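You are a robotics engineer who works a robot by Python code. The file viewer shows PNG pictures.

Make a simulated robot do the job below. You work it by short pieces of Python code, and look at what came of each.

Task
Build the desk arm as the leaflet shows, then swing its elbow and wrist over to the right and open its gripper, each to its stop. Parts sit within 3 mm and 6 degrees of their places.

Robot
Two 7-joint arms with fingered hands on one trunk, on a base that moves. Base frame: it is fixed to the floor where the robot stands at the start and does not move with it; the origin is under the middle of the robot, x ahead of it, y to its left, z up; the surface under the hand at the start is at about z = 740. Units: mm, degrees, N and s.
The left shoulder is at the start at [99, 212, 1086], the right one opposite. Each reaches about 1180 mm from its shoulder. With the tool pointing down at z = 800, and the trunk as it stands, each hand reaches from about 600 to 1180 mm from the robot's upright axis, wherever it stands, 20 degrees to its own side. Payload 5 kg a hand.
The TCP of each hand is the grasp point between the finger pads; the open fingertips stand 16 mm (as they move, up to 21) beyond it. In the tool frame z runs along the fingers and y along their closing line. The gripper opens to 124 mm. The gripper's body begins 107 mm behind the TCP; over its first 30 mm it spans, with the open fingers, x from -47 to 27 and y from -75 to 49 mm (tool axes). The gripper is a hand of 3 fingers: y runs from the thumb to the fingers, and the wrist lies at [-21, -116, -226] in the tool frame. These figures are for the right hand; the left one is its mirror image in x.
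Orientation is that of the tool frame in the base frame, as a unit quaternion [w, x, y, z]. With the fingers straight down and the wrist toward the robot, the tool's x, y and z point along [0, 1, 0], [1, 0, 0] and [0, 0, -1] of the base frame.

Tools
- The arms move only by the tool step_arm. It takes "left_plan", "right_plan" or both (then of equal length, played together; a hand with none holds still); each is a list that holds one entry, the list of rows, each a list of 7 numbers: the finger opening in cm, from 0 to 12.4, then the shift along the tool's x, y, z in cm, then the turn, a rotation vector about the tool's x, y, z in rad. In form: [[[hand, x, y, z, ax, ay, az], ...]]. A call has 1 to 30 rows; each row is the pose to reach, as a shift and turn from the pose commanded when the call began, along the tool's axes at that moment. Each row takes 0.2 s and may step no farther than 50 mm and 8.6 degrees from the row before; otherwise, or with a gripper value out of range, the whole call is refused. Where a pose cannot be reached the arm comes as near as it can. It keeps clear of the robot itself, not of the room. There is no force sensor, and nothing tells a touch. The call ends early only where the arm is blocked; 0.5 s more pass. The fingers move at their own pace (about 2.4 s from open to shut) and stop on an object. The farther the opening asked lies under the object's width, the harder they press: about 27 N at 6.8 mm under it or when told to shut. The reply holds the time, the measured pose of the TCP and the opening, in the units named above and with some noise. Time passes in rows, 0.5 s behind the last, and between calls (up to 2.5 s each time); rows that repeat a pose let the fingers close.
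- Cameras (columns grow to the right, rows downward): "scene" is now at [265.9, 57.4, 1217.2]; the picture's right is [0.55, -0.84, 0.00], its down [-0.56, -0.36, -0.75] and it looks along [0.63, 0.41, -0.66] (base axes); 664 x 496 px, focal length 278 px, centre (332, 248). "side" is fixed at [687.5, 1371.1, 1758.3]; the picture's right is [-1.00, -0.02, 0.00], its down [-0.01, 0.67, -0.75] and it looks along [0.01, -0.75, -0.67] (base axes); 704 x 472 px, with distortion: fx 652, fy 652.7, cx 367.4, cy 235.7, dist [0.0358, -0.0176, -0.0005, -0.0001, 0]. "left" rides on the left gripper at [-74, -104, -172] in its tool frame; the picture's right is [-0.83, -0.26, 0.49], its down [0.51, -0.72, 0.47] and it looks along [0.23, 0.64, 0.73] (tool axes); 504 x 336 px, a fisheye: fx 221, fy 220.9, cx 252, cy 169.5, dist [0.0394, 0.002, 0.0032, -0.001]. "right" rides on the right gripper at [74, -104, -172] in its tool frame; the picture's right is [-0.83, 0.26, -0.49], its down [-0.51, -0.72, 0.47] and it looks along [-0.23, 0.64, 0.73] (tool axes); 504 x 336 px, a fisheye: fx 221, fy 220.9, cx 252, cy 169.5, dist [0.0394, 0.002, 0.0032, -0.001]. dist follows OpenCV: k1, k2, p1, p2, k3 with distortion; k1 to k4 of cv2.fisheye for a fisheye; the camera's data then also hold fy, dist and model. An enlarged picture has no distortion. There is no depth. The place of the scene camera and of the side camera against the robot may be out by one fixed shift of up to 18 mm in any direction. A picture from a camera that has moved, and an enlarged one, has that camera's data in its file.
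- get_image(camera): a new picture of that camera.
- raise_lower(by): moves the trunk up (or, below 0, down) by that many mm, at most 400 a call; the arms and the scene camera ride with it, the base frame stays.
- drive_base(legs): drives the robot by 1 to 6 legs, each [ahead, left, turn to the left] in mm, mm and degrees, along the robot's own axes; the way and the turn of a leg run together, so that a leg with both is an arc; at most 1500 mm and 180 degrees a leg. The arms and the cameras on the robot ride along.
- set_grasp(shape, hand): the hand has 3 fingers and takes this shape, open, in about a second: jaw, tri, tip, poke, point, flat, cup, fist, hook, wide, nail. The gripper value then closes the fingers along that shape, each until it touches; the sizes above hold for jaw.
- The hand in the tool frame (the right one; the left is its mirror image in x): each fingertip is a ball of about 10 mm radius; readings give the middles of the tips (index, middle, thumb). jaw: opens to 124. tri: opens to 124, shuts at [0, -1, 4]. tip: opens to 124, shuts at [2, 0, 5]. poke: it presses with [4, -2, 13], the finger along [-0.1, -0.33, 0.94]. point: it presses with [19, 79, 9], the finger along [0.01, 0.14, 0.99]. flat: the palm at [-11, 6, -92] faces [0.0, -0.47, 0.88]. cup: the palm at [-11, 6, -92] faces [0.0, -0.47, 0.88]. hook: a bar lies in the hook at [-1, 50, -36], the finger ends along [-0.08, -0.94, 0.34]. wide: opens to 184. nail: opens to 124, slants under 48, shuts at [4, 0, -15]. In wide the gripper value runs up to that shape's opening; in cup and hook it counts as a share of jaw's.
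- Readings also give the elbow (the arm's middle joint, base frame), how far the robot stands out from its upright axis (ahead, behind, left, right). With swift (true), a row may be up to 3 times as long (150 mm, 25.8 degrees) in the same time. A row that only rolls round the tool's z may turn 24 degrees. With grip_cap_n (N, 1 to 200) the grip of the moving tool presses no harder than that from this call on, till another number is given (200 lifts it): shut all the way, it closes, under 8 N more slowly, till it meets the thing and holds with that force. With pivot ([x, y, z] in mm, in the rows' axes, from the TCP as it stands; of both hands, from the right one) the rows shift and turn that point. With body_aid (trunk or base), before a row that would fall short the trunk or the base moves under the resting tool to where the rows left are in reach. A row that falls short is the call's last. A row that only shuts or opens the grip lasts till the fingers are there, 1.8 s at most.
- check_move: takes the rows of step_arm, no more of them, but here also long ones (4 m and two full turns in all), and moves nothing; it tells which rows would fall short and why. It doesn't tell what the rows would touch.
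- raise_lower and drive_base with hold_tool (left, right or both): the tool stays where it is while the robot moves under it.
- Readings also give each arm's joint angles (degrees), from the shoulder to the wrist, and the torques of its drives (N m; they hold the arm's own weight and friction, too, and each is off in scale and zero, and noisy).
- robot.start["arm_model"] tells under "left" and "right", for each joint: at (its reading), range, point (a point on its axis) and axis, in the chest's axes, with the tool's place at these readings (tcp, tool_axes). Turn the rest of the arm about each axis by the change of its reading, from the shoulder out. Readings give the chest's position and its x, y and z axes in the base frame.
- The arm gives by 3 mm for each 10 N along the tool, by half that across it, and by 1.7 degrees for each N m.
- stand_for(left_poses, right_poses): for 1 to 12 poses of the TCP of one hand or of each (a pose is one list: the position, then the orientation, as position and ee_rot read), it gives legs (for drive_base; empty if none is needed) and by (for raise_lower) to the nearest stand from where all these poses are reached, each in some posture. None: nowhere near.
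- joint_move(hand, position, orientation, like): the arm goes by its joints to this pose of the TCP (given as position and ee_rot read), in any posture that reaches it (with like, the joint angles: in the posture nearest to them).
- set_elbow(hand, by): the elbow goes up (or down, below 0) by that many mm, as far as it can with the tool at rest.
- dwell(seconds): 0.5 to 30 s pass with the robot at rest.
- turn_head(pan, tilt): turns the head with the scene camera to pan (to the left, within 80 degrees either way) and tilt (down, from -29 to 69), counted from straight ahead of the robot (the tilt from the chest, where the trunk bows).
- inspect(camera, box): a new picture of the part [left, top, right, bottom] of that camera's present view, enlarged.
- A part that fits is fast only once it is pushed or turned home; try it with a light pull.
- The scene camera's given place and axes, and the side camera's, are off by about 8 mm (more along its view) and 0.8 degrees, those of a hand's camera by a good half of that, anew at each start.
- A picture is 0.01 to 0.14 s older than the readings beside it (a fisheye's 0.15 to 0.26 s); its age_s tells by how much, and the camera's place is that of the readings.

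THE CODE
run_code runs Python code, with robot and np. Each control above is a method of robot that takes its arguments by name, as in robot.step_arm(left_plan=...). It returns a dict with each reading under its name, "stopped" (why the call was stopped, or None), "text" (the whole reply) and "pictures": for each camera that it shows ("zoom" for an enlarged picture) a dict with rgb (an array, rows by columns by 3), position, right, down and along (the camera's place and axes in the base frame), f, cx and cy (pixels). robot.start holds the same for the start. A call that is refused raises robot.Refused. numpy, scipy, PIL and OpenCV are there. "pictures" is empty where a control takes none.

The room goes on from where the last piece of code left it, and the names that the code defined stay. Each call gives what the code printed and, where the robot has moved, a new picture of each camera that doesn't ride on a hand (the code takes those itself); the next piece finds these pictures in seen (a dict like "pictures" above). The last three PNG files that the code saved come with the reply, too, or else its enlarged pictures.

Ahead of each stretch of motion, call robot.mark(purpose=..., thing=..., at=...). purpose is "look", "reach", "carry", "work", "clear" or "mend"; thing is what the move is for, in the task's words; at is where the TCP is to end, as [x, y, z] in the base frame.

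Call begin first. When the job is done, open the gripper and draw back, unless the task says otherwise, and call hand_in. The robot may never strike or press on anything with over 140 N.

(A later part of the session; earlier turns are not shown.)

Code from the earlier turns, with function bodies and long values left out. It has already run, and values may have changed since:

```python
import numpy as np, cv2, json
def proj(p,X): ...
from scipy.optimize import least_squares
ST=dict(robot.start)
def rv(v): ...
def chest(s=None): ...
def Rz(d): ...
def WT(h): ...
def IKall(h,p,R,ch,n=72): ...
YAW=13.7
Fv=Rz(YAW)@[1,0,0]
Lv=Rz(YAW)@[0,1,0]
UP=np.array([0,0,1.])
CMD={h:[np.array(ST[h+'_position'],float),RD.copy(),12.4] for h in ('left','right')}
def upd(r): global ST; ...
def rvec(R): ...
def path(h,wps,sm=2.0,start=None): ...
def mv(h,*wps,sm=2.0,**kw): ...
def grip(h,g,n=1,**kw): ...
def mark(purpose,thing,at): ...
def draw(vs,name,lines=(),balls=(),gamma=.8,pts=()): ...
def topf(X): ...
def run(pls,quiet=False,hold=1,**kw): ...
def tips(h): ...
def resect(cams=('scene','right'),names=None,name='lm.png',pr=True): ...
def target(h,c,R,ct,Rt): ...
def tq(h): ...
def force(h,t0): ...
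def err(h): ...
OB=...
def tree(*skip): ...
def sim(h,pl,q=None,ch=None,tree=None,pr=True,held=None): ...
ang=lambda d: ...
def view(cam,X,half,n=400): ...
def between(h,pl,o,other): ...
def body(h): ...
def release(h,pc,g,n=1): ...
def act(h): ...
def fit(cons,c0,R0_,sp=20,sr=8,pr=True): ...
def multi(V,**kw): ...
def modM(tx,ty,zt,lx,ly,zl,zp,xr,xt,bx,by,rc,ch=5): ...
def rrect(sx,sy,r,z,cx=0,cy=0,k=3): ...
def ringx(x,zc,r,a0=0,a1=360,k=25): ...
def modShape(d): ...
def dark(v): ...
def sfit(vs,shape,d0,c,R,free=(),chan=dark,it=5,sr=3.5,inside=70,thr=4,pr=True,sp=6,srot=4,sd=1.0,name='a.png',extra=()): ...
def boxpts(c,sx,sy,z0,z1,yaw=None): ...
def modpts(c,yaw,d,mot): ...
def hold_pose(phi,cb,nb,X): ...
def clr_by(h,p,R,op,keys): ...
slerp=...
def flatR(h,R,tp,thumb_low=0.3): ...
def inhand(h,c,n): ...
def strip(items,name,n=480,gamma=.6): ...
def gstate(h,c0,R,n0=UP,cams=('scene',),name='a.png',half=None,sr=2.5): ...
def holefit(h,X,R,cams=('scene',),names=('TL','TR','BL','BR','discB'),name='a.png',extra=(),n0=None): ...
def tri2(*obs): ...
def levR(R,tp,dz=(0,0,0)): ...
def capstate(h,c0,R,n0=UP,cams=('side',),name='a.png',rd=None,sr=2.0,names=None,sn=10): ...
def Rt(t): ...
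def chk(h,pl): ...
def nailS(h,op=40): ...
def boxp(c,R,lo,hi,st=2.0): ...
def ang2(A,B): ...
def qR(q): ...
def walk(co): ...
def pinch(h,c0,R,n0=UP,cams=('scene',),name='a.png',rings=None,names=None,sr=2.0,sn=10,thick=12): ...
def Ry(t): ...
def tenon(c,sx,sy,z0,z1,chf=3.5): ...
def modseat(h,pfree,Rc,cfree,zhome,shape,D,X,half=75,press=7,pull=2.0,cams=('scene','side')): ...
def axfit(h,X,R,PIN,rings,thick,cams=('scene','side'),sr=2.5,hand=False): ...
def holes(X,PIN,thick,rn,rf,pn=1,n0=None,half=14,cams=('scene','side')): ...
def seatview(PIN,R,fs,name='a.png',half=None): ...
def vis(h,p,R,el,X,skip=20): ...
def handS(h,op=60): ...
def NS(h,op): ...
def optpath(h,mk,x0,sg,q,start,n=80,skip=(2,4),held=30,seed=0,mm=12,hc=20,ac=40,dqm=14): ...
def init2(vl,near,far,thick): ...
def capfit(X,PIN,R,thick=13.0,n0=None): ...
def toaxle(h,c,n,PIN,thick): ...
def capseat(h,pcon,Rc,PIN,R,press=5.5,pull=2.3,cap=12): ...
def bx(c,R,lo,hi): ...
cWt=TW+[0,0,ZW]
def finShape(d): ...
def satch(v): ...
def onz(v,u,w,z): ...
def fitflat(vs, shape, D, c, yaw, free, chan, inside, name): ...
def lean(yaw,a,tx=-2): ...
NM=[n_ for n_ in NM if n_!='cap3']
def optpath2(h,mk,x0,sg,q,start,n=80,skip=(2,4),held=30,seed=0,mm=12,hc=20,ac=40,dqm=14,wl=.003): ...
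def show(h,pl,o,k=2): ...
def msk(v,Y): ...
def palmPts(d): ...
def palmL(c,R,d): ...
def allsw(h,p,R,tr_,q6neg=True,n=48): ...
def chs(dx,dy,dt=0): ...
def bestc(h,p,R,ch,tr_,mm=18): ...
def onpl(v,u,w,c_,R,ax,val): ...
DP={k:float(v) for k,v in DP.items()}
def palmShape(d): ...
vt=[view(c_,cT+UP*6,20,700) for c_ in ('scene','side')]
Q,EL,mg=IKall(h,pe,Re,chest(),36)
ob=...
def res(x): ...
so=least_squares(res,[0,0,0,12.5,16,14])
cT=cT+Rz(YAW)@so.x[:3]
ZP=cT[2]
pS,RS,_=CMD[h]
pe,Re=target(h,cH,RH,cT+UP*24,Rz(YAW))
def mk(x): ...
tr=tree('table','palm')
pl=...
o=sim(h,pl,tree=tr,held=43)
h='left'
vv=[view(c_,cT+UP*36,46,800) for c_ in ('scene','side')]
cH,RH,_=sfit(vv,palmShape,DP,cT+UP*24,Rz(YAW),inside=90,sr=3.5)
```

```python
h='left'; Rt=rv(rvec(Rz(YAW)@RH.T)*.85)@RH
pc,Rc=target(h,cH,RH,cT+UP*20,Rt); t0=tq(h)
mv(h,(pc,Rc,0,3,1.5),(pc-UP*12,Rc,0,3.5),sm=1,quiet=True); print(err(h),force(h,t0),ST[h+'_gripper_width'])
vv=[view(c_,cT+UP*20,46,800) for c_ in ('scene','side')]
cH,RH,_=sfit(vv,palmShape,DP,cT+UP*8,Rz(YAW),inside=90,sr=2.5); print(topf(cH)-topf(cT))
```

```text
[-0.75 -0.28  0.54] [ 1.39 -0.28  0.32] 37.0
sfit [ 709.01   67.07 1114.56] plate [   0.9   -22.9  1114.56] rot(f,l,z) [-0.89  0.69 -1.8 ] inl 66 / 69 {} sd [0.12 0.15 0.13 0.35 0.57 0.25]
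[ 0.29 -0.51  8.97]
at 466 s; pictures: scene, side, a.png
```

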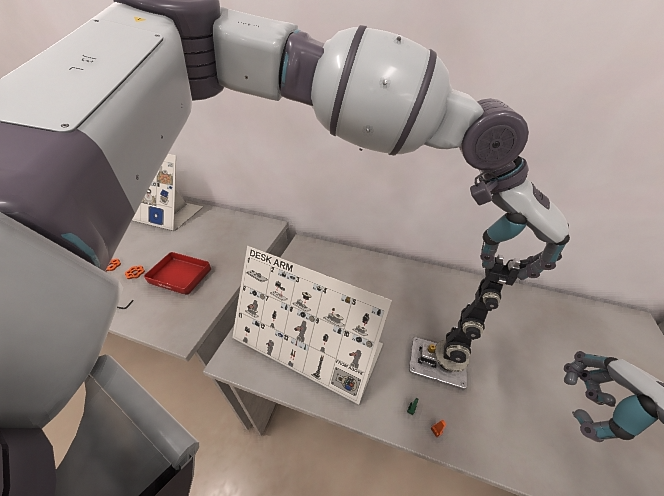

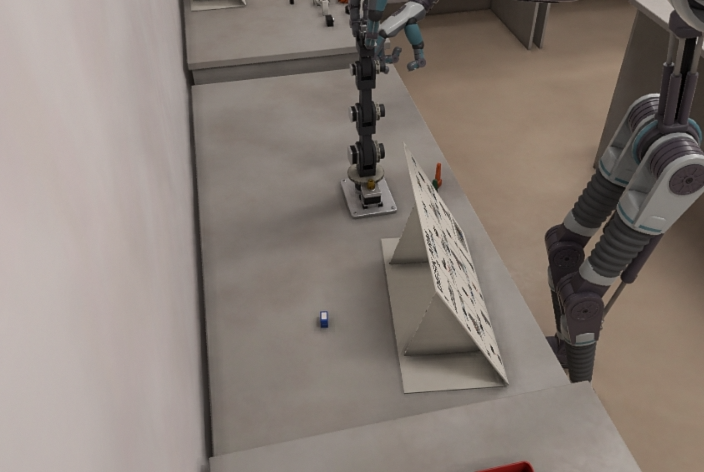

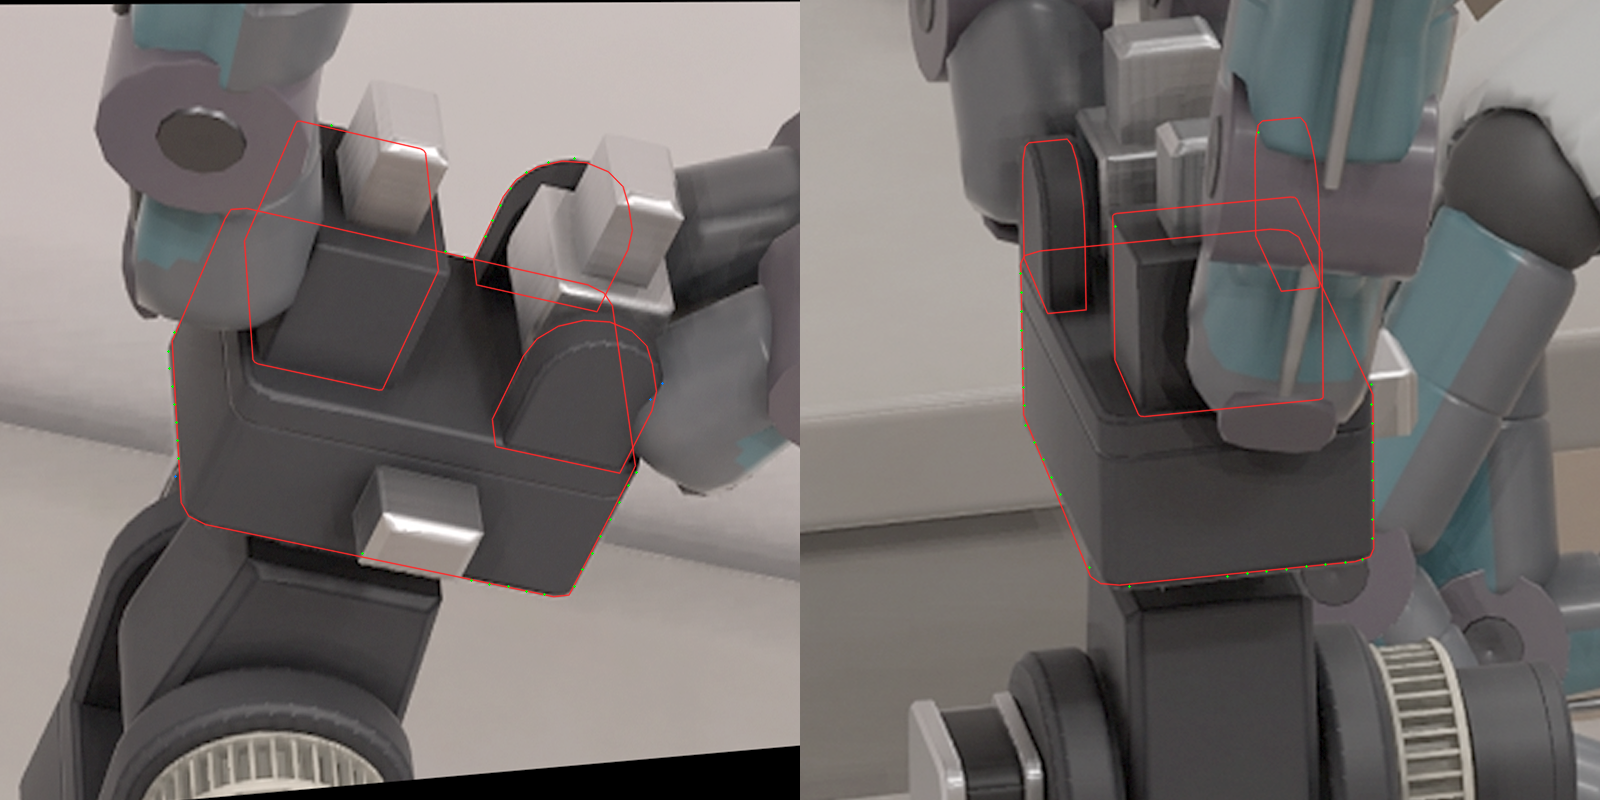

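```python
h='left'; mark('work','gripper block',CMD[h][0]-UP*8)
cfree=np.r_[cT[:2],cH[2]-.2]
pcon,c1_,c2_=modseat(h,CMD[h][0].copy(),Rc,cfree,ZP+.5,palmShape,DP,cT+UP*12,half=46,press=6.5,pull=2.0)
print(topf(c1_)-topf(cT),topf(c2_)-topf(cT))
```

```text
press [-0.69  0.4   5.37] [  0.53  -1.23 -13.98] 37.2
sfit [ 708.69   67.12 1106.91] plate [   0.6   -22.77 1106.91] rot(f,l,z) [-1.36 -3.61 -0.88] inl 49 / 62 {} sd [0.17 0.17 0.16 0.47 0.57 0.44]
pull [-0.33  0.03 -2.22] [ 2.13 -0.61  4.93] 36.7
sfit [ 709.15   67.17 1106.32] plate [   1.07  -22.83 1106.32] rot(f,l,z) [-0.98  0.15 -1.79] inl 59 / 66 {} sd [0.12 0.17 0.12 0.37 0.52 0.25]
moved by pull [ 0.46  0.05 -0.6 ]
[-0.01 -0.38  1.32] [ 0.45 -0.44  0.73]
at 469 s; pictures: scene, side, a.png
```

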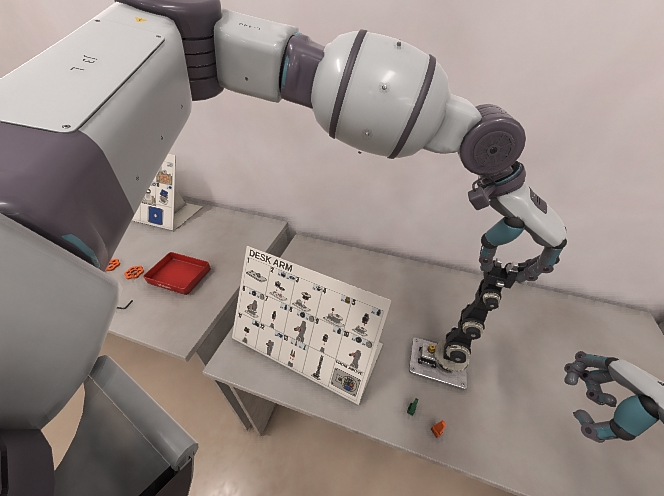

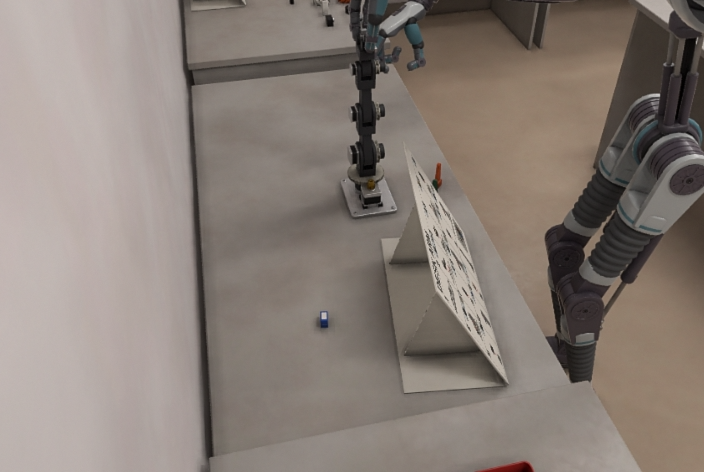

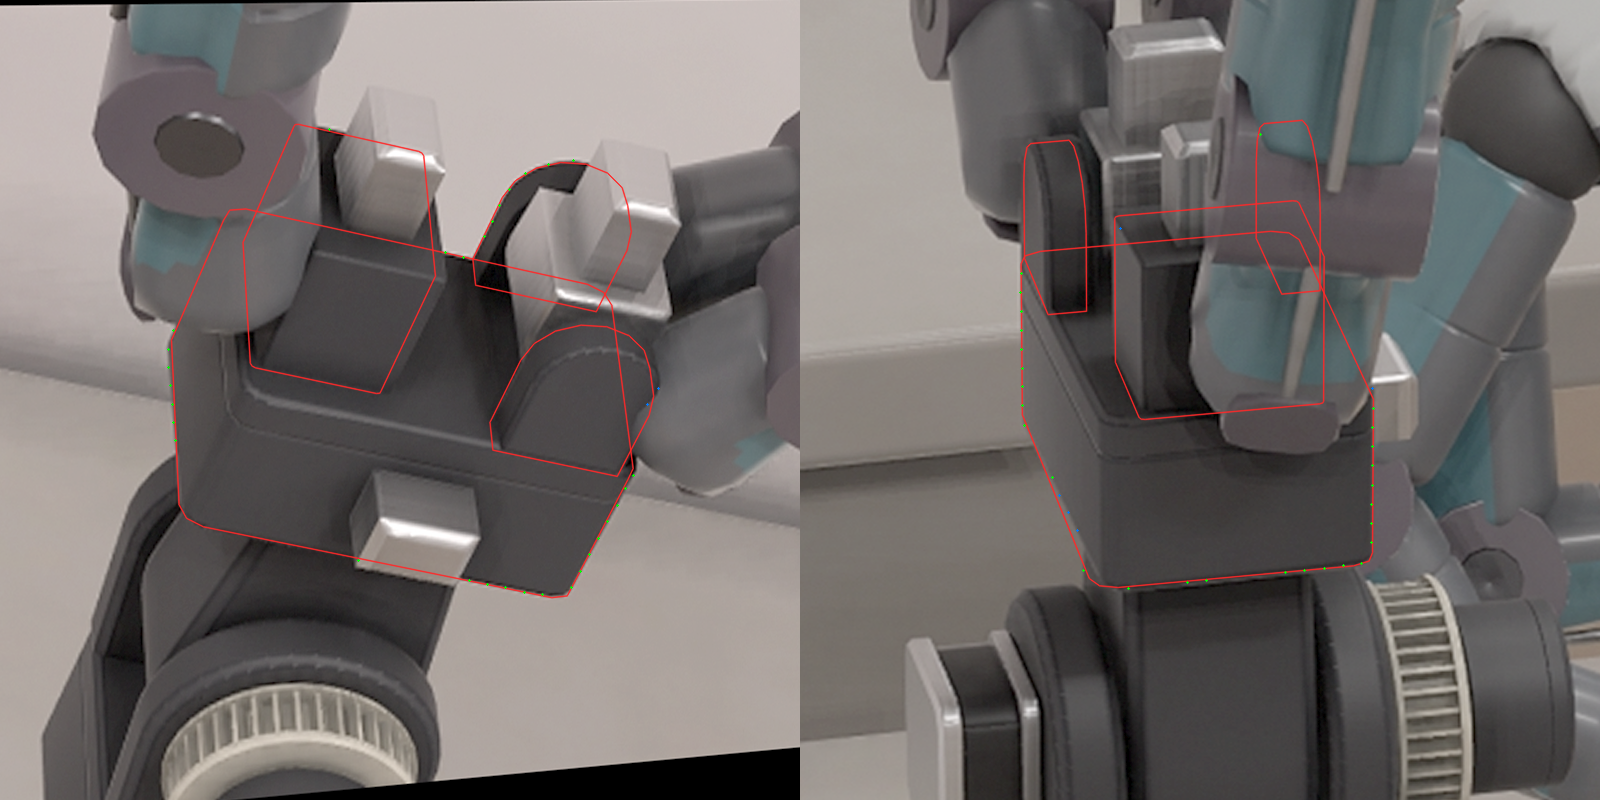

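```python
cPT=np.r_[cT[:2],ZP+.7]
vs_=view('side',np.array([784.3,498.4,752]),26,900)
def srvShape(d): return [np.vstack([rrect(d['L']-1.2,d['W']-1.2,1.4,0),rrect(d['L'],d['W'],2,.8),rrect(d['L'],d['W'],2,d['H']-.8),rrect(d['L']-1.2,d['W']-1.2,1.4,d['H'])])]
def bluech(v):
    a=v['rgb'].astype(np.float32); return cv2.GaussianBlur(200-2.2*np.clip(a[...,2]-a[...,0]+10,0,75),(0,0),1.2)
ob=[((1,1,1),(590,527)),((1,-1,1),(329,540)),((-1,1,1),(574,189)),((-1,-1,1),(316,201)),((1,1,0),(601,757)),((1,-1,0),(349,774))]
def res(x): return np.concatenate([proj(vs_,np.r_[x[:2],739.5]+Rz(x[2])@np.array([m[0]*x[3]/2,m[1]*x[4]/2,m[2]*x[5]]))-np.array(u) for m,u in ob])
so=least_squares(res,[784,498,96,26,14,22]); print(so.x,np.abs(so.fun).max())
cS=np.r_[so.x[:2],739.5]; yS=so.x[2]; DSV=dict(L=so.x[3],W=so.x[4],H=so.x[5])
cc,Rr,dd=sfit([vs_],srvShape,DSV,cS,Rz(yS),free=('L','W','H'),chan=bluech,inside=170,sr=1.5,sp=.5,srot=.5,thr=2)
FORCE={'left':'nail'}; trS=tree('table','servo')
for ln in (0,-5,-10,-15):
    R=lean(yS-180,ln); p=cS+[0,0,14]-R@np.array([-3.7,-1,-16.3]); print(ln,(p+R@WT('left')).round(),bestc('left',p,R,chest(),trS),bestc('left',p,R,chest(),trS,32))
```

```text
[783.8  498.69  95.64  26.05  14.83  20.41] 2.1290550568384106
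sfit [783.88 498.71 739.49] plate [177.72 377.92 739.49] rot(f,l,z) ('yaw', np.float64(95.6538882147966), array([-0.,  0.,  1.])) inl 40 / 40 {'L': 26.7, 'W': 15.0, 'H': 20.9} sd [0.11 0.4  0.43 0.5  0.41 0.34]
0 [797. 623. 959.] (18, [81, 42, -125, 48, -16, 54, 64], [460, 597, 1245]) (7, [75, 44, -111, 48, -29, 56, 70], [442, 608, 1223])
-5 [814. 624. 956.] (25, [80, 38, -129, 42, -12, 61, 66], [476, 573, 1236]) (11, [75, 40, -111, 42, -29, 63, 72], [455, 586, 1212])
-10 [832. 626. 951.] (25, [78, 34, -128, 33, -13, 69, 69], [485, 547, 1215]) None
-15 [849. 628. 945.] None None
at 469 s; pictures: a.png
```

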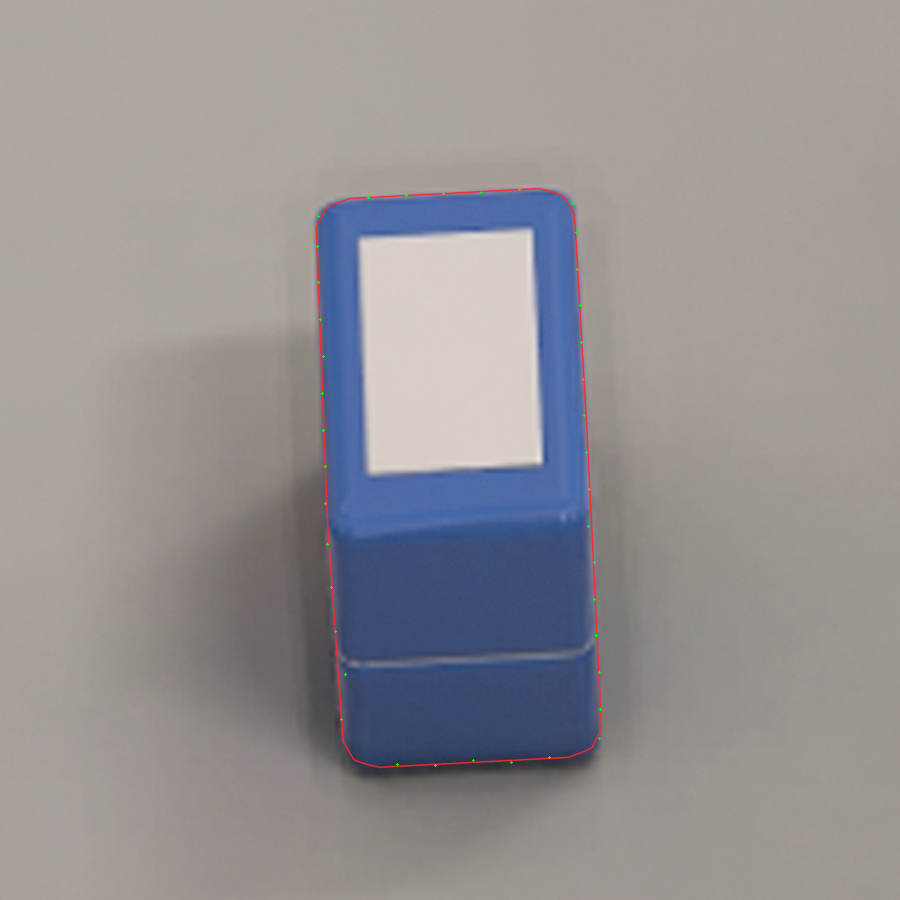

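```python
DSV=dict(L=26.7,W=15.0,H=20.9); cS=np.array([783.88,498.7,739.5]); yS=95.65
for ln in (0,5,10,15):
    R=lean(yS,ln); p=cS+[0,0,13.5]-R@np.array([-3.7,-1,-16.3]); print(ln,(p+R@WT('left')).round(),bestc('left',p,R,chest(),trS),bestc('left',p,R,chest(),trS,32),clr_by('left',p,R,40,['leaf','table']))
```

```text
0 [771. 375. 958.] (15, [86, 34, -129, 71, 68, -76, 149], [507, 543, 1271]) None {'leaf': (110, [21, -116, -226]), 'table': (213, [3, -60, -18])}
5 [789. 377. 960.] (23, [86, 32, -128, 68, 72, -78, 143], [511, 533, 1268]) None {'leaf': (117, [18, 40, -35]), 'table': (213, [3, -60, -18])}
10 [807. 378. 959.] (31, [85, 31, -128, 64, 76, -80, 137], [516, 522, 1262]) None {'leaf': (120, [18, 40, -35]), 'table': (214, [3, -60, -18])}
15 [825. 380. 958.] (38, [84, 29, -127, 59, 80, -82, 130], [521, 508, 1254]) None {'leaf': (122, [18, 40, -35]), 'table': (214, [3, -60, -18])}
at 469 s; pictures: none, as the robot has not moved
```

```python
h='left'; FORCE={}
def palmpts(c,R):
    return np.vstack([boxpts_(c,R,lo,hi) for lo,hi in [([-16.5,-24,0],[16.5,24,20.5]),([-16.5,-21.8,20],[16.5,-6.5,38]),([-10.6,6.3,20],[10.6,21.9,38.7]),([-5.7,10,38],[5.7,18,50.6]),([-5.7,-18,38],[5.7,-10,50.6]),([-25,-6,6],[-16,6,14.5])]])
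def boxpts_(c,R,lo,hi,st=3.5):
    g=[np.linspace(a,b,max(2,int((b-a)/st)+2)) for a,b in zip(lo,hi)]; A=np.stack(np.meshgrid(*g),-1).reshape(-1,3)
    k=((np.abs(A-lo)<1e-6)|(np.abs(A-hi)<1e-6)).any(1); return A[k]@R.T+c
OB['palmT']=palmpts(cPT,Rz(YAW)); tr=tree('table')
RgS=lean(yS,13); mS=np.array([-3.7,-1,-16.3]); pgS=cS+[0,0,14]-RgS@mS; phS=pgS+[0,0,105]
p0,R0_,_=CMD[h]
def mk(x):
    R1=rv(x[3:6]*.01)@Rz(55)@R0_; R2=rv(x[9:12]*.01)@Rz(-40)@RgS
    return [(p0+UP*42,R0_,6,14),(x[0:3],R1,6,42),(x[6:9],R2,6,45),(phS,RgS,6,38)]
pl,x1=optpath2(h,mk,[740,200,1150,0,0,0,790,420,960,0,0,0],np.array([20,25,20,8,8,12,15,20,15,8,8,10.]),None,(p0,R0_,6),n=100,skip=(5,1),seed=2,mm=15,hc=30,ac=70,dqm=12)
o=sim(h,pl,tree=tr); show(h,pl,o,2); chk(h,pl)
```

```text
[741.7, 115.9, 1249.5, -36.6, -1.1, 21.6, 748.3, 361.5, 933.7, 10.8, 24.2, 16.7] m 16 hand 30 arm 77 err 0.2 dq 12 rows 31 len 682 [  94.   35. -127.   73.   79.  -88.  134.]
left 31 rows; end q [  94.   35. -127.   73.   79.  -88.  134.] elbow [ 510.  556. 1329.] maxerr 0.2 margin 16 hand 5 arm 77 dq 12
[ 707.   66. 1147.] [ 0.06  0.03 -1.  ] [ 115.   37. -112.  109.  102.  -39.  -11.] [ 494.  561. 1484.] 34 4 187 0
[ 707.   66. 1169.] [ 0.06  0.03 -1.  ] [ 117.   37. -111.  109.  104.  -40.  -11.] [ 490.  563. 1493.] 35 11 207 1
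[ 710.   70. 1191.] [ 0.05  0.01 -1.  ] [ 119.   38. -111.  110.  103.  -39.   -4.] [ 481.  570. 1507.] 34 24 228 5
[ 717.   80. 1205.] [ 0.02 -0.06 -1.  ] [ 123.   40. -115.  112.   95.  -36.   16.] [ 465.  582. 1526.] 31 37 242 10
[ 724.   91. 1218.] [ 0.01 -0.13 -0.99] [ 126.   41. -118.  115.   84.  -35.   39.] [ 450.  592. 1540.] 29 52 255 11
[ 732.  101. 1231.] [ 0.01 -0.2  -0.98] [ 127.   42. -118.  117.   75.  -39.   61.] [ 441.  601. 1544.] 26 63 266 10
[ 739.  113. 1243.] [ 0.03 -0.26 -0.96] [ 127.   43. -117.  119.   68.  -45.   80.] [ 435.  606. 1544.] 25 75 275 8
[ 742.  144. 1214.] [ 0.03 -0.21 -0.98] [ 127.   42. -118.  120.   65.  -55.   92.] [ 441.  600. 1545.] 24 65 258 5
[ 744.  186. 1160.] [-0.02 -0.09 -1.  ] [ 126.   39. -122.  118.   65.  -65.  100.] [ 459.  581. 1541.] 24 75 218 4
[ 745.  229. 1104.] [-0.09  0.02 -1.  ] [ 123.   36. -126.  115.   67.  -73.  107.] [ 481.  557. 1529.] 21 102 168 4
[ 746.  272. 1048.] [-0.19  0.11 -0.98] [ 119.   32. -129.  108.   71.  -80.  112.] [ 506.  533. 1504.] 18 52 116 3
[747. 314. 994.] [-0.3   0.17 -0.94] [ 113.   29. -131.  100.   75.  -87.  115.] [ 528.  512. 1464.] 16 69 80 4
[750. 360. 940.] [-0.39  0.19 -0.9 ] [ 106.   28. -131.   89.   79.  -93.  117.] [ 541.  499. 1413.] 16 86 88 5
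[760. 417. 898.] [-0.36  0.12 -0.93] [ 101.   31. -130.   83.   79.  -93.  124.] [ 532.  522. 1374.] 17 120 136 4
[771. 475. 860.] [-0.27  0.04 -0.96] [  96.   34. -128.   76.   78.  -90.  131.] [ 516.  547. 1343.] 19 80 115 3
[776. 500. 843.] [-0.23  0.01 -0.97] [  94.   35. -127.   73.   79.  -88.  134.] [ 510.  556. 1329.] 20 68 104 0
every row is in reach
left fingertips at the last pose, as now bent (base frame): [[781.0, 528.0, 838.0], [759.0, 526.0, 844.0], [780.0, 469.0, 839.0]]
at 469 s; pictures: scene, side
```

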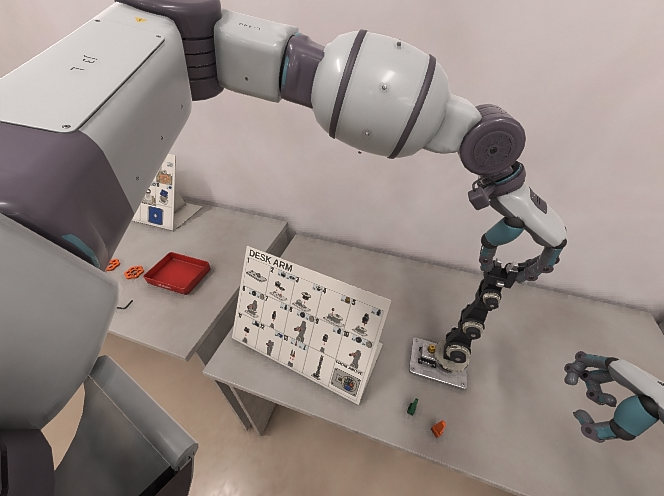

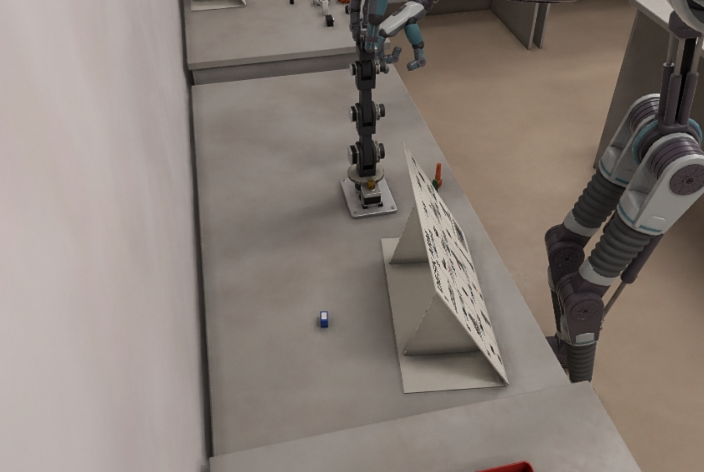

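```python
def mk(x):
    R1=rv(x[3:6]*.01)@Rz(70)@R0_; R2=rv(x[9:12]*.01)@Rz(-25)@RgS
    return [(p0+UP*46,R0_,6,14),(x[0:3],R1,6,42),(x[6:9],R2,6,45),(phS,RgS,6,38)]
pl,x1=optpath2(h,mk,[735,190,1185,-20,0,0,765,420,950,5,10,0],np.array([12,15,8,8,8,8,12,15,12,8,8,8.]),None,(p0,R0_,6),n=60,skip=(6,1),seed=3,mm=14,hc=28,ac=70,dqm=13)
o=sim(h,pl,tree=tr); show(h,pl,o,3)
assert min(a[4] for a in o[6:])>22 and min(a[5] for a in o)>60 and max(a[2] for a in o)<1
mark('clear','gripper block',p0+UP*46)
grip(h,6.0,n=1,hold=0,quiet=True,grip_cap_n=200)
mark('reach','servo',pgS)
run({h:pl},hold=0)
o=sim(h,path(h,[(pgS,RgS,4,14)]),tree=trS)
resect(('scene','side'),names=NM,pr=False)
vv=[view(c_,cT+UP*22,42,800) for c_ in ('scene','side')]
cH,RH,_=sfit(vv,palmShape,DP,cPT,Rz(YAW),inside=90,sr=1.5); print(topf(cH)-topf(cT))
```

```text
[769.2, 209.9, 1178.7, -4.8, -12.7, -36.6, 767.3, 424.3, 964.1, 13.7, -8.0, 3.5] m 15 hand 29 arm 96 err 0.2 dq 11 rows 30 len 633 [  90.   37. -119.   73.   73.  -92.  133.]
left 30 rows; end q [  90.   37. -119.   73.   73.  -92.  133.] elbow [ 499.  568. 1307.] maxerr 0.2 margin 15 hand 5 arm 96 dq 11
[ 707.   66. 1147.] [ 0.06  0.03 -1.  ] [ 115.   37. -112.  109.  102.  -39.  -11.] [ 494.  561. 1484.] 34 4 187 0
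[ 708.   68. 1181.] [ 0.06  0.03 -1.  ] [ 117.   37. -111.  109.  105.  -41.  -10.] [ 487.  565. 1499.] 35 17 219 0
[ 729.  117. 1186.] [ 0.08  0.01 -1.  ] [ 123.   42. -117.  113.   91.  -36.   13.] [ 455.  597. 1519.] 30 29 240 10
[ 757.  182. 1181.] [ 0.12 -0.   -0.99] [ 124.   47. -120.  116.   69.  -40.   45.] [ 426.  632. 1513.] 27 88 255 9
[ 769.  236. 1152.] [ 0.13  0.05 -0.99] [ 121.   49. -120.  119.   53.  -54.   70.] [ 422.  644. 1491.] 24 141 239 8
[ 769.  283. 1105.] [ 0.1   0.13 -0.99] [ 117.   47. -121.  119.   46.  -70.   90.] [ 441.  631. 1472.] 24 116 199 6
[ 768.  331. 1058.] [ 0.04  0.19 -0.98] [ 112.   44. -122.  115.   48.  -84.  107.] [ 466.  610. 1448.] 24 83 155 5
[ 768.  378. 1011.] [-0.04  0.23 -0.97] [ 107.   41. -122.  107.   53.  -94.  120.] [ 487.  590. 1417.] 20 106 125 4
[768. 426. 958.] [-0.13  0.22 -0.97] [ 101.   38. -122.   95.   61. -100.  131.] [ 501.  573. 1380.] 15 129 133 4
[774. 483. 870.] [-0.21  0.06 -0.97] [  93.   38. -120.   79.   71.  -94.  134.] [ 500.  571. 1326.] 21 92 109 5
left t 476.8 cmd [776.5  499.55 843.49] err(f,l,z) [-0.82  0.3   1.55] rot [ 0.3 -0.1 -0.1] w 59.9 
  q [  89.   38. -116.   73.   72.  -93.  133.] el [ 495.  571. 1299.] tips [[-8.4, 40.1, 4.9], [15.9, 39.8, 4.6], [-0.4, -41.5, 2.7]]
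left 10 rows; end q [  80.   32. -117.   61.   71.  -86.  131.] elbow [ 503.  527. 1234.] maxerr 0.2 margin 22 hand 105 arm 26 dq 2
sfit [ 708.39   67.33 1106.15] plate [   0.36  -22.49 1106.15] rot(f,l,z) [-0.29  0.74 -1.49] inl 86 / 96 {} sd [0.14 0.12 0.12 0.28 0.37 0.24]
[-0.26 -0.1   0.56]
at 477 s; pictures: scene, side, lm.png, a.png
```

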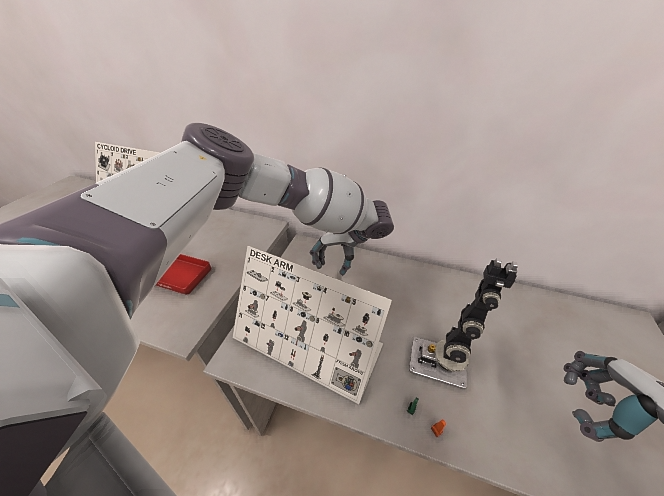

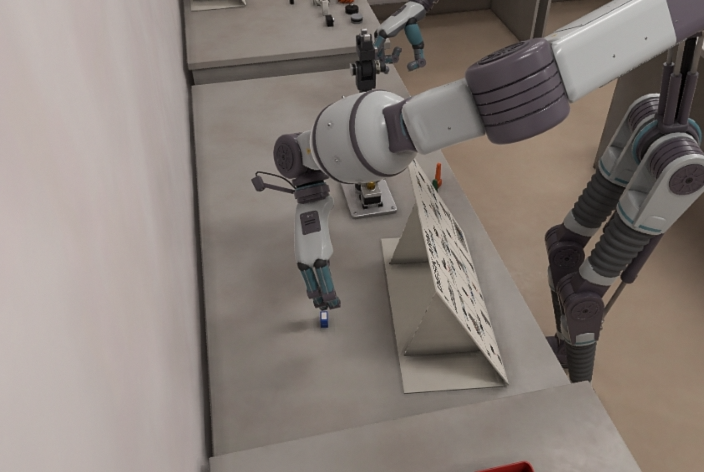

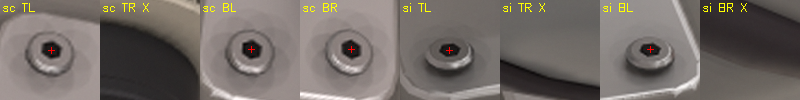

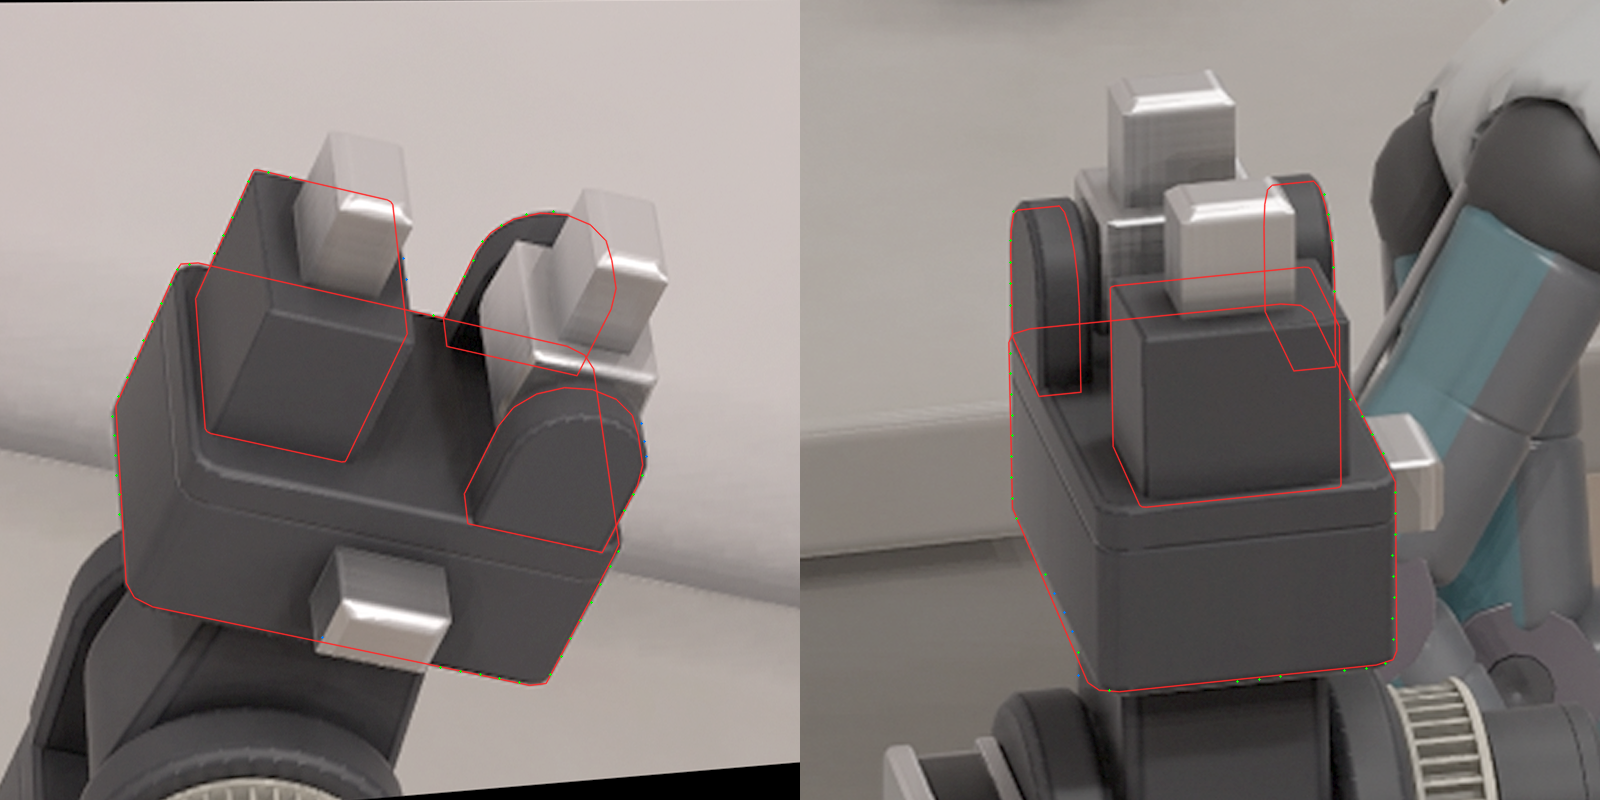

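```python
def boxfit(vv,ob,c0,sz,w=.5,rot=True):
    def un(x): return c0+Rz(YAW)@x[:3],Rz(YAW)@rv(np.radians(x[6:9]))
    def res(x):
        c_,R=un(x); return np.r_[np.concatenate([proj(vv[i],c_+R@(np.array(m)*x[3:6]/2))-np.array(u) for i,m,u in ob]),(x[3:6]-sz)*w,x[6:9]*(1 if rot else 50)]
    so=least_squares(res,np.r_[0,0,0,sz,0,0,0],loss='soft_l1',f_scale=1.5); c_,R=un(so.x); print('centre rel',topf(c_)-topf(cPT),'size',so.x[3:6],'rot',so.x[6:9],'max',np.abs(so.fun).max()); return c_,R,so.x[3:6]
tS,RtS,sS=boxfit(vv,[(0,(1,1,1),(337,547)),(0,(1,-1,1),(444,568)),(0,(1,1,-1),(310,595)),(0,(-1,1,1),(340,600)),(0,(-1,-1,1),(450,622)),(0,(-1,1,-1),(315,652)),(0,(-1,-1,-1),(427,672)),(1,(-1,1,1),(642,463)),(1,(-1,1,-1),(641,524)),(1,(-1,-1,1),(621,417))],cPT-Fv*20.5+UP*10.3,np.array([8,11.4,7.9]))
tG,RtG,sG=boxfit(vv,[(0,(-1,1,1),(337,208)),(0,(-1,-1,1),(412,222)),(0,(-1,1,-1),(305,280)),(0,(-1,-1,-1),(374,295)),(0,(1,1,1),(329,133)),(0,(1,-1,1),(402,147)),(0,(1,1,-1),(294,208)),(1,(1,1,1),(384,226)),(1,(-1,1,1),(494,214)),(1,(1,1,-1),(384,318)),(1,(-1,1,-1),(494,306))],cPT+Lv*14+UP*44,np.array([11.4,7.9,11]))
tO,RtO,sO=boxfit(vv,[(0,(-1,1,1),(591,264)),(0,(-1,-1,1),(667,279)),(0,(-1,1,-1),(561,337)),(0,(-1,-1,-1),(629,352)),(0,(1,1,1),(582,189)),(0,(1,-1,1),(655,203)),(1,(1,1,1),(324,116)),(1,(-1,1,1),(435,104)),(1,(1,1,-1),(325,208)),(1,(1,-1,1),(307,85))],cPT-Lv*14+UP*44,np.array([11.4,7.9,11]))
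draw(vv,'b.png',sum([bx(c_,R,-s/2,s/2) for c_,R,s in ((tS,RtS,sS),(tG,RtG,sG),(tO,RtO,sO))],[]),gamma=.7)
h='left'; mark('reach','servo',pgS)
upd(robot.set_elbow(hand='left',by=35)); upd(robot.set_grasp(shape='nail',hand='left')); CMD[h][2]=12.4
ph2=pgS+[0,0,26]; pl=path(h,[(ph2,RgS,3.9,11)]); o=sim(h,pl+path(h,[(pgS,RgS,3.9,8)],start=(ph2,RgS,3.9)),tree=trS)
assert min(a[5] for a in o)>22
run({h:pl},hold=1)
vs2=[view(c_,cS+[0,0,22],42,700) for c_ in ('side','left')]
draw(vs2,'a.png',bx(cS,Rz(yS),[-13.35,-7.5,0],[13.35,7.5,20.9]),tips(h),gamma=.7); print([(Rz(-yS)@(t-cS)).round(1) for t in tips(h)])
```

```text
centre rel [-20.78   0.3   10.7 ] size [ 8.01 12.04  7.43] rot [-0.68  0.08 -1.28] max 3.7503870583415164
centre rel [-0.14 14.   44.76] size [11.53  7.79 10.4 ] rot [-0.12  0.39 -0.15] max 2.5770812331993227
centre rel [ -0.29 -14.06  44.82] size [11.9   7.87 10.53] rot [-0.63  0.3  -0.84] max 5.018060450768871
left 16 rows; end q [  84.   30. -126.   61.   77.  -82.  133.] elbow [ 517.  516. 1255.] maxerr 0.1 margin 20 hand 122 arm 34 dq 1
left t 481.1 cmd [776.5  499.55 764.49] err(f,l,z) [ 0.2   2.33 -0.14] rot [ 0.2 -0.1  0. ] w 38.9 
  q [  85.   32. -124.   64.   75.  -85.  133.] el [ 513.  532. 1272.] tips [[-4.0, 29.5, -13.7], [13.3, -4.3, -57.0], [-2.9, -29.5, -15.8]]
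[array([32.6,  0.2, 38.4]), array([-2.8,  7.6, 83.1]), array([-26.4,   1.3,  38.4])]
at 481 s; pictures: scene, side, b.png, a.png
```

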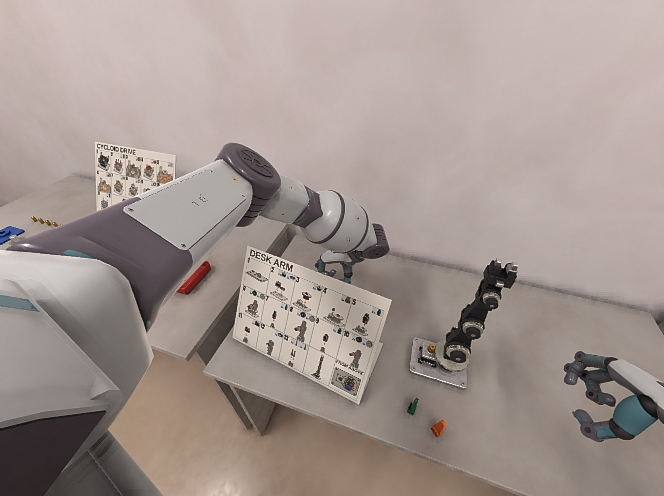

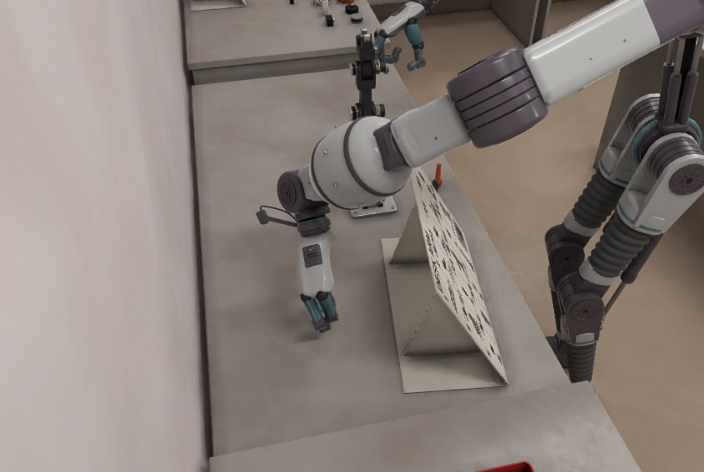

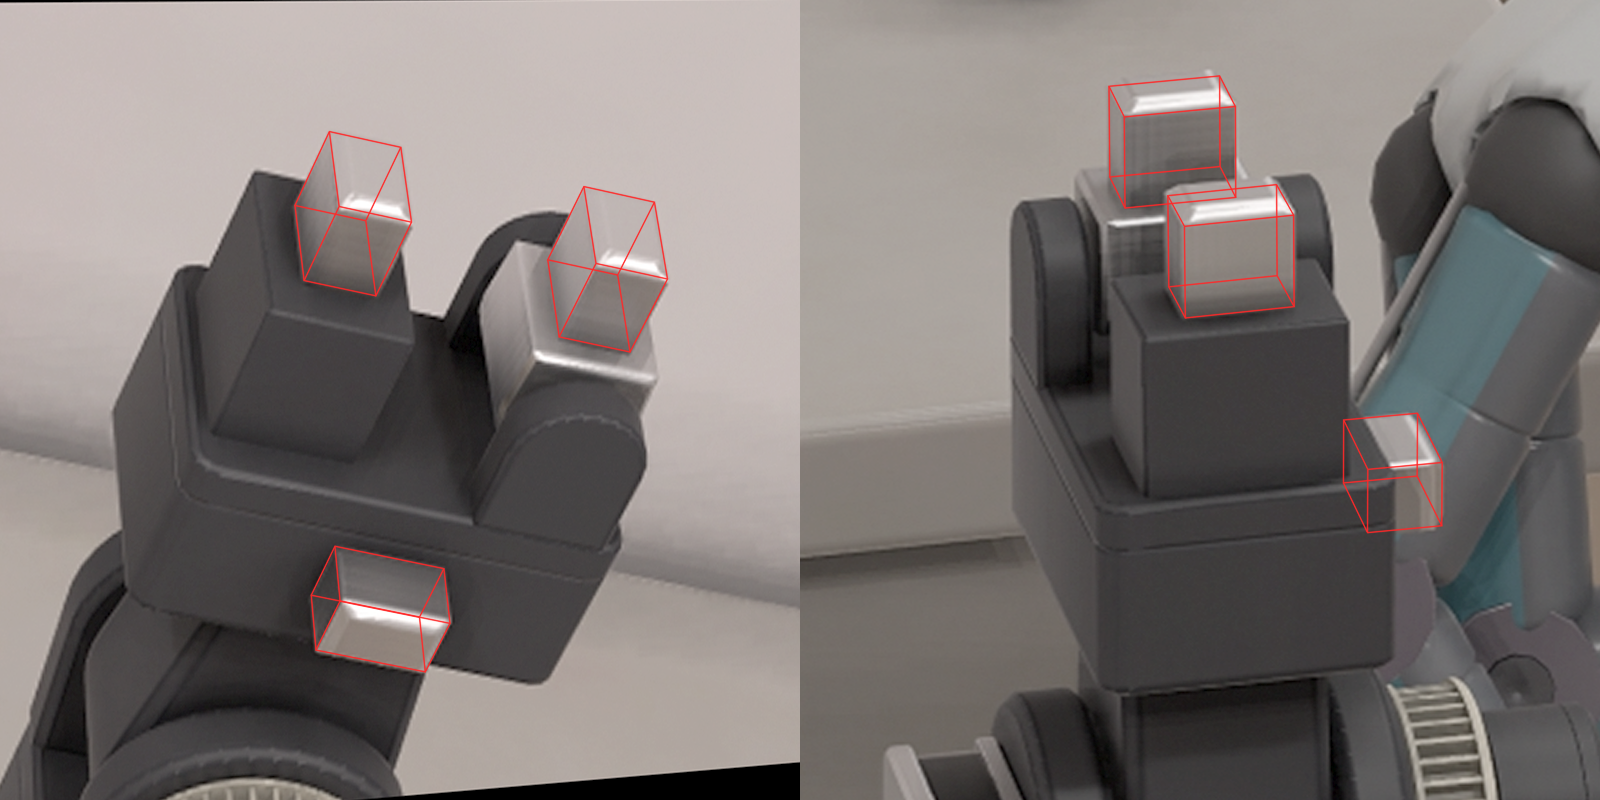

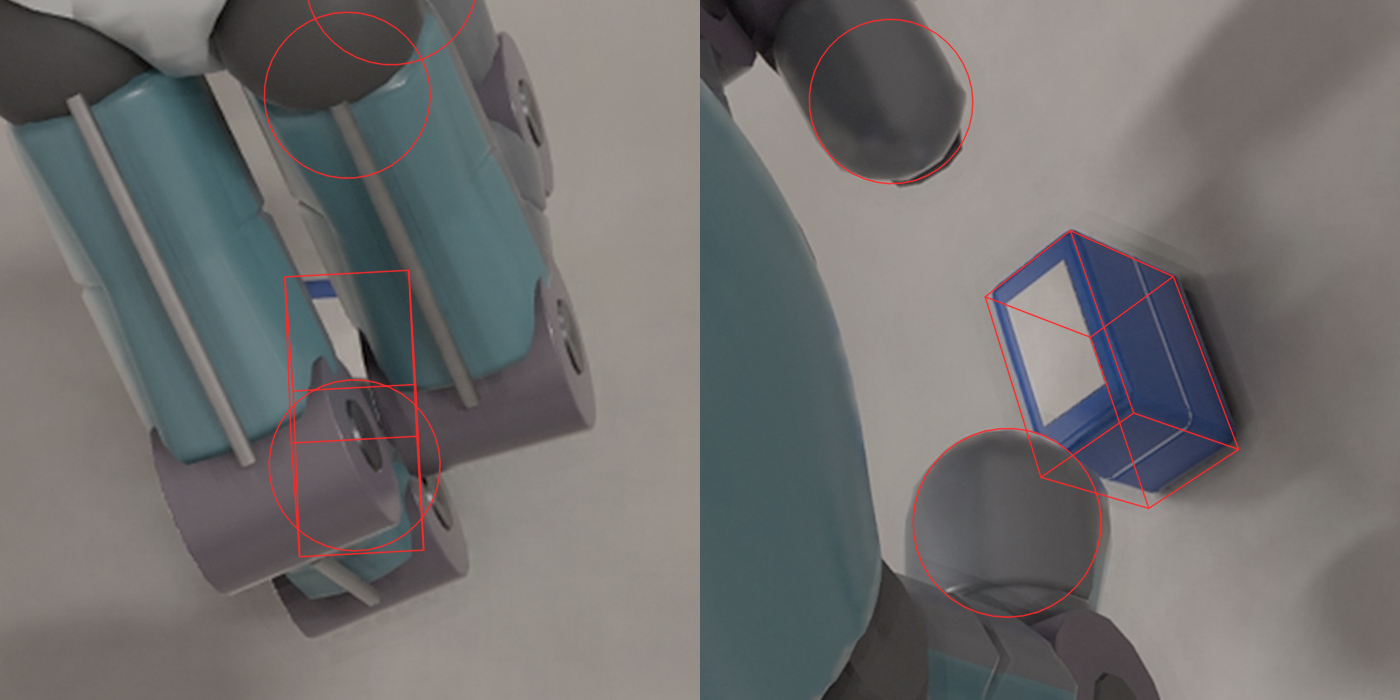

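```python
h='left'; pg=CMD[h][0]+Rz(yS)@np.array([-2.4,-.9,-24.4]); t0=tq(h)
mv(h,(pg+[0,0,17],RgS,3.9,6),(pg,RgS,3.9,6),sm=1,quiet=True,hold=0); print(err(h),force(h,t0),ST['left_joint angles'])
grip(h,0,n=3,grip_cap_n=9,hold=0)
mark('carry','servo',tS-Fv*10)
mv(h,(pg+[0,0,4],RgS,0,4),(pg+[0,0,22],RgS,0,9),sm=1)
vs2=[view(c_,cS+[0,0,34],30,700) for c_ in ('side','left')]
cS2=cS+[0,0,22]
draw(vs2,'a.png',bx(cS2,Rz(yS),[-13.35,-7.5,0],[13.35,7.5,20.9]),tips(h),gamma=.7); print([(Rz(-yS)@(t-cS2)).round(1) for t in tips(h)])
```

```text
[-0.72  1.05 -0.86] [ 0.16  0.28 -0.45] [82.8, 30.6, -123.0, 61.1, 75.0, -83.5, 132.3]
left t 484.5 cmd [777.63 497.25 740.09] err(f,l,z) [-0.63  1.11 -0.77] rot [ 0.2 -0.1 -0. ] w 20.1 
  q [  83.   31. -123.   61.   75.  -84.  132.] el [ 514.  521. 1249.] tips [[-4.8, 18.8, -13.6], [12.9, -4.4, -64.2], [-3.8, -22.6, -17.0]]
left t 485.7 cmd [777.63 497.25 762.09] err(f,l,z) [-0.22  0.32  0.15] rot [ 0.2 -0.1 -0. ] w 19.8 
  q [  85.   32. -122.   64.   75.  -85.  133.] el [ 510.  529. 1265.] tips [[-4.8, 18.8, -13.6], [12.8, -3.0, -71.2], [-3.8, -22.6, -17.0]]
[array([18.2, -1.5, 13.3]), array([-5.8,  2.9, 72.5]), array([-23.3,  -1. ,  15.2])]
at 486 s; pictures: scene, side, a.png
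```

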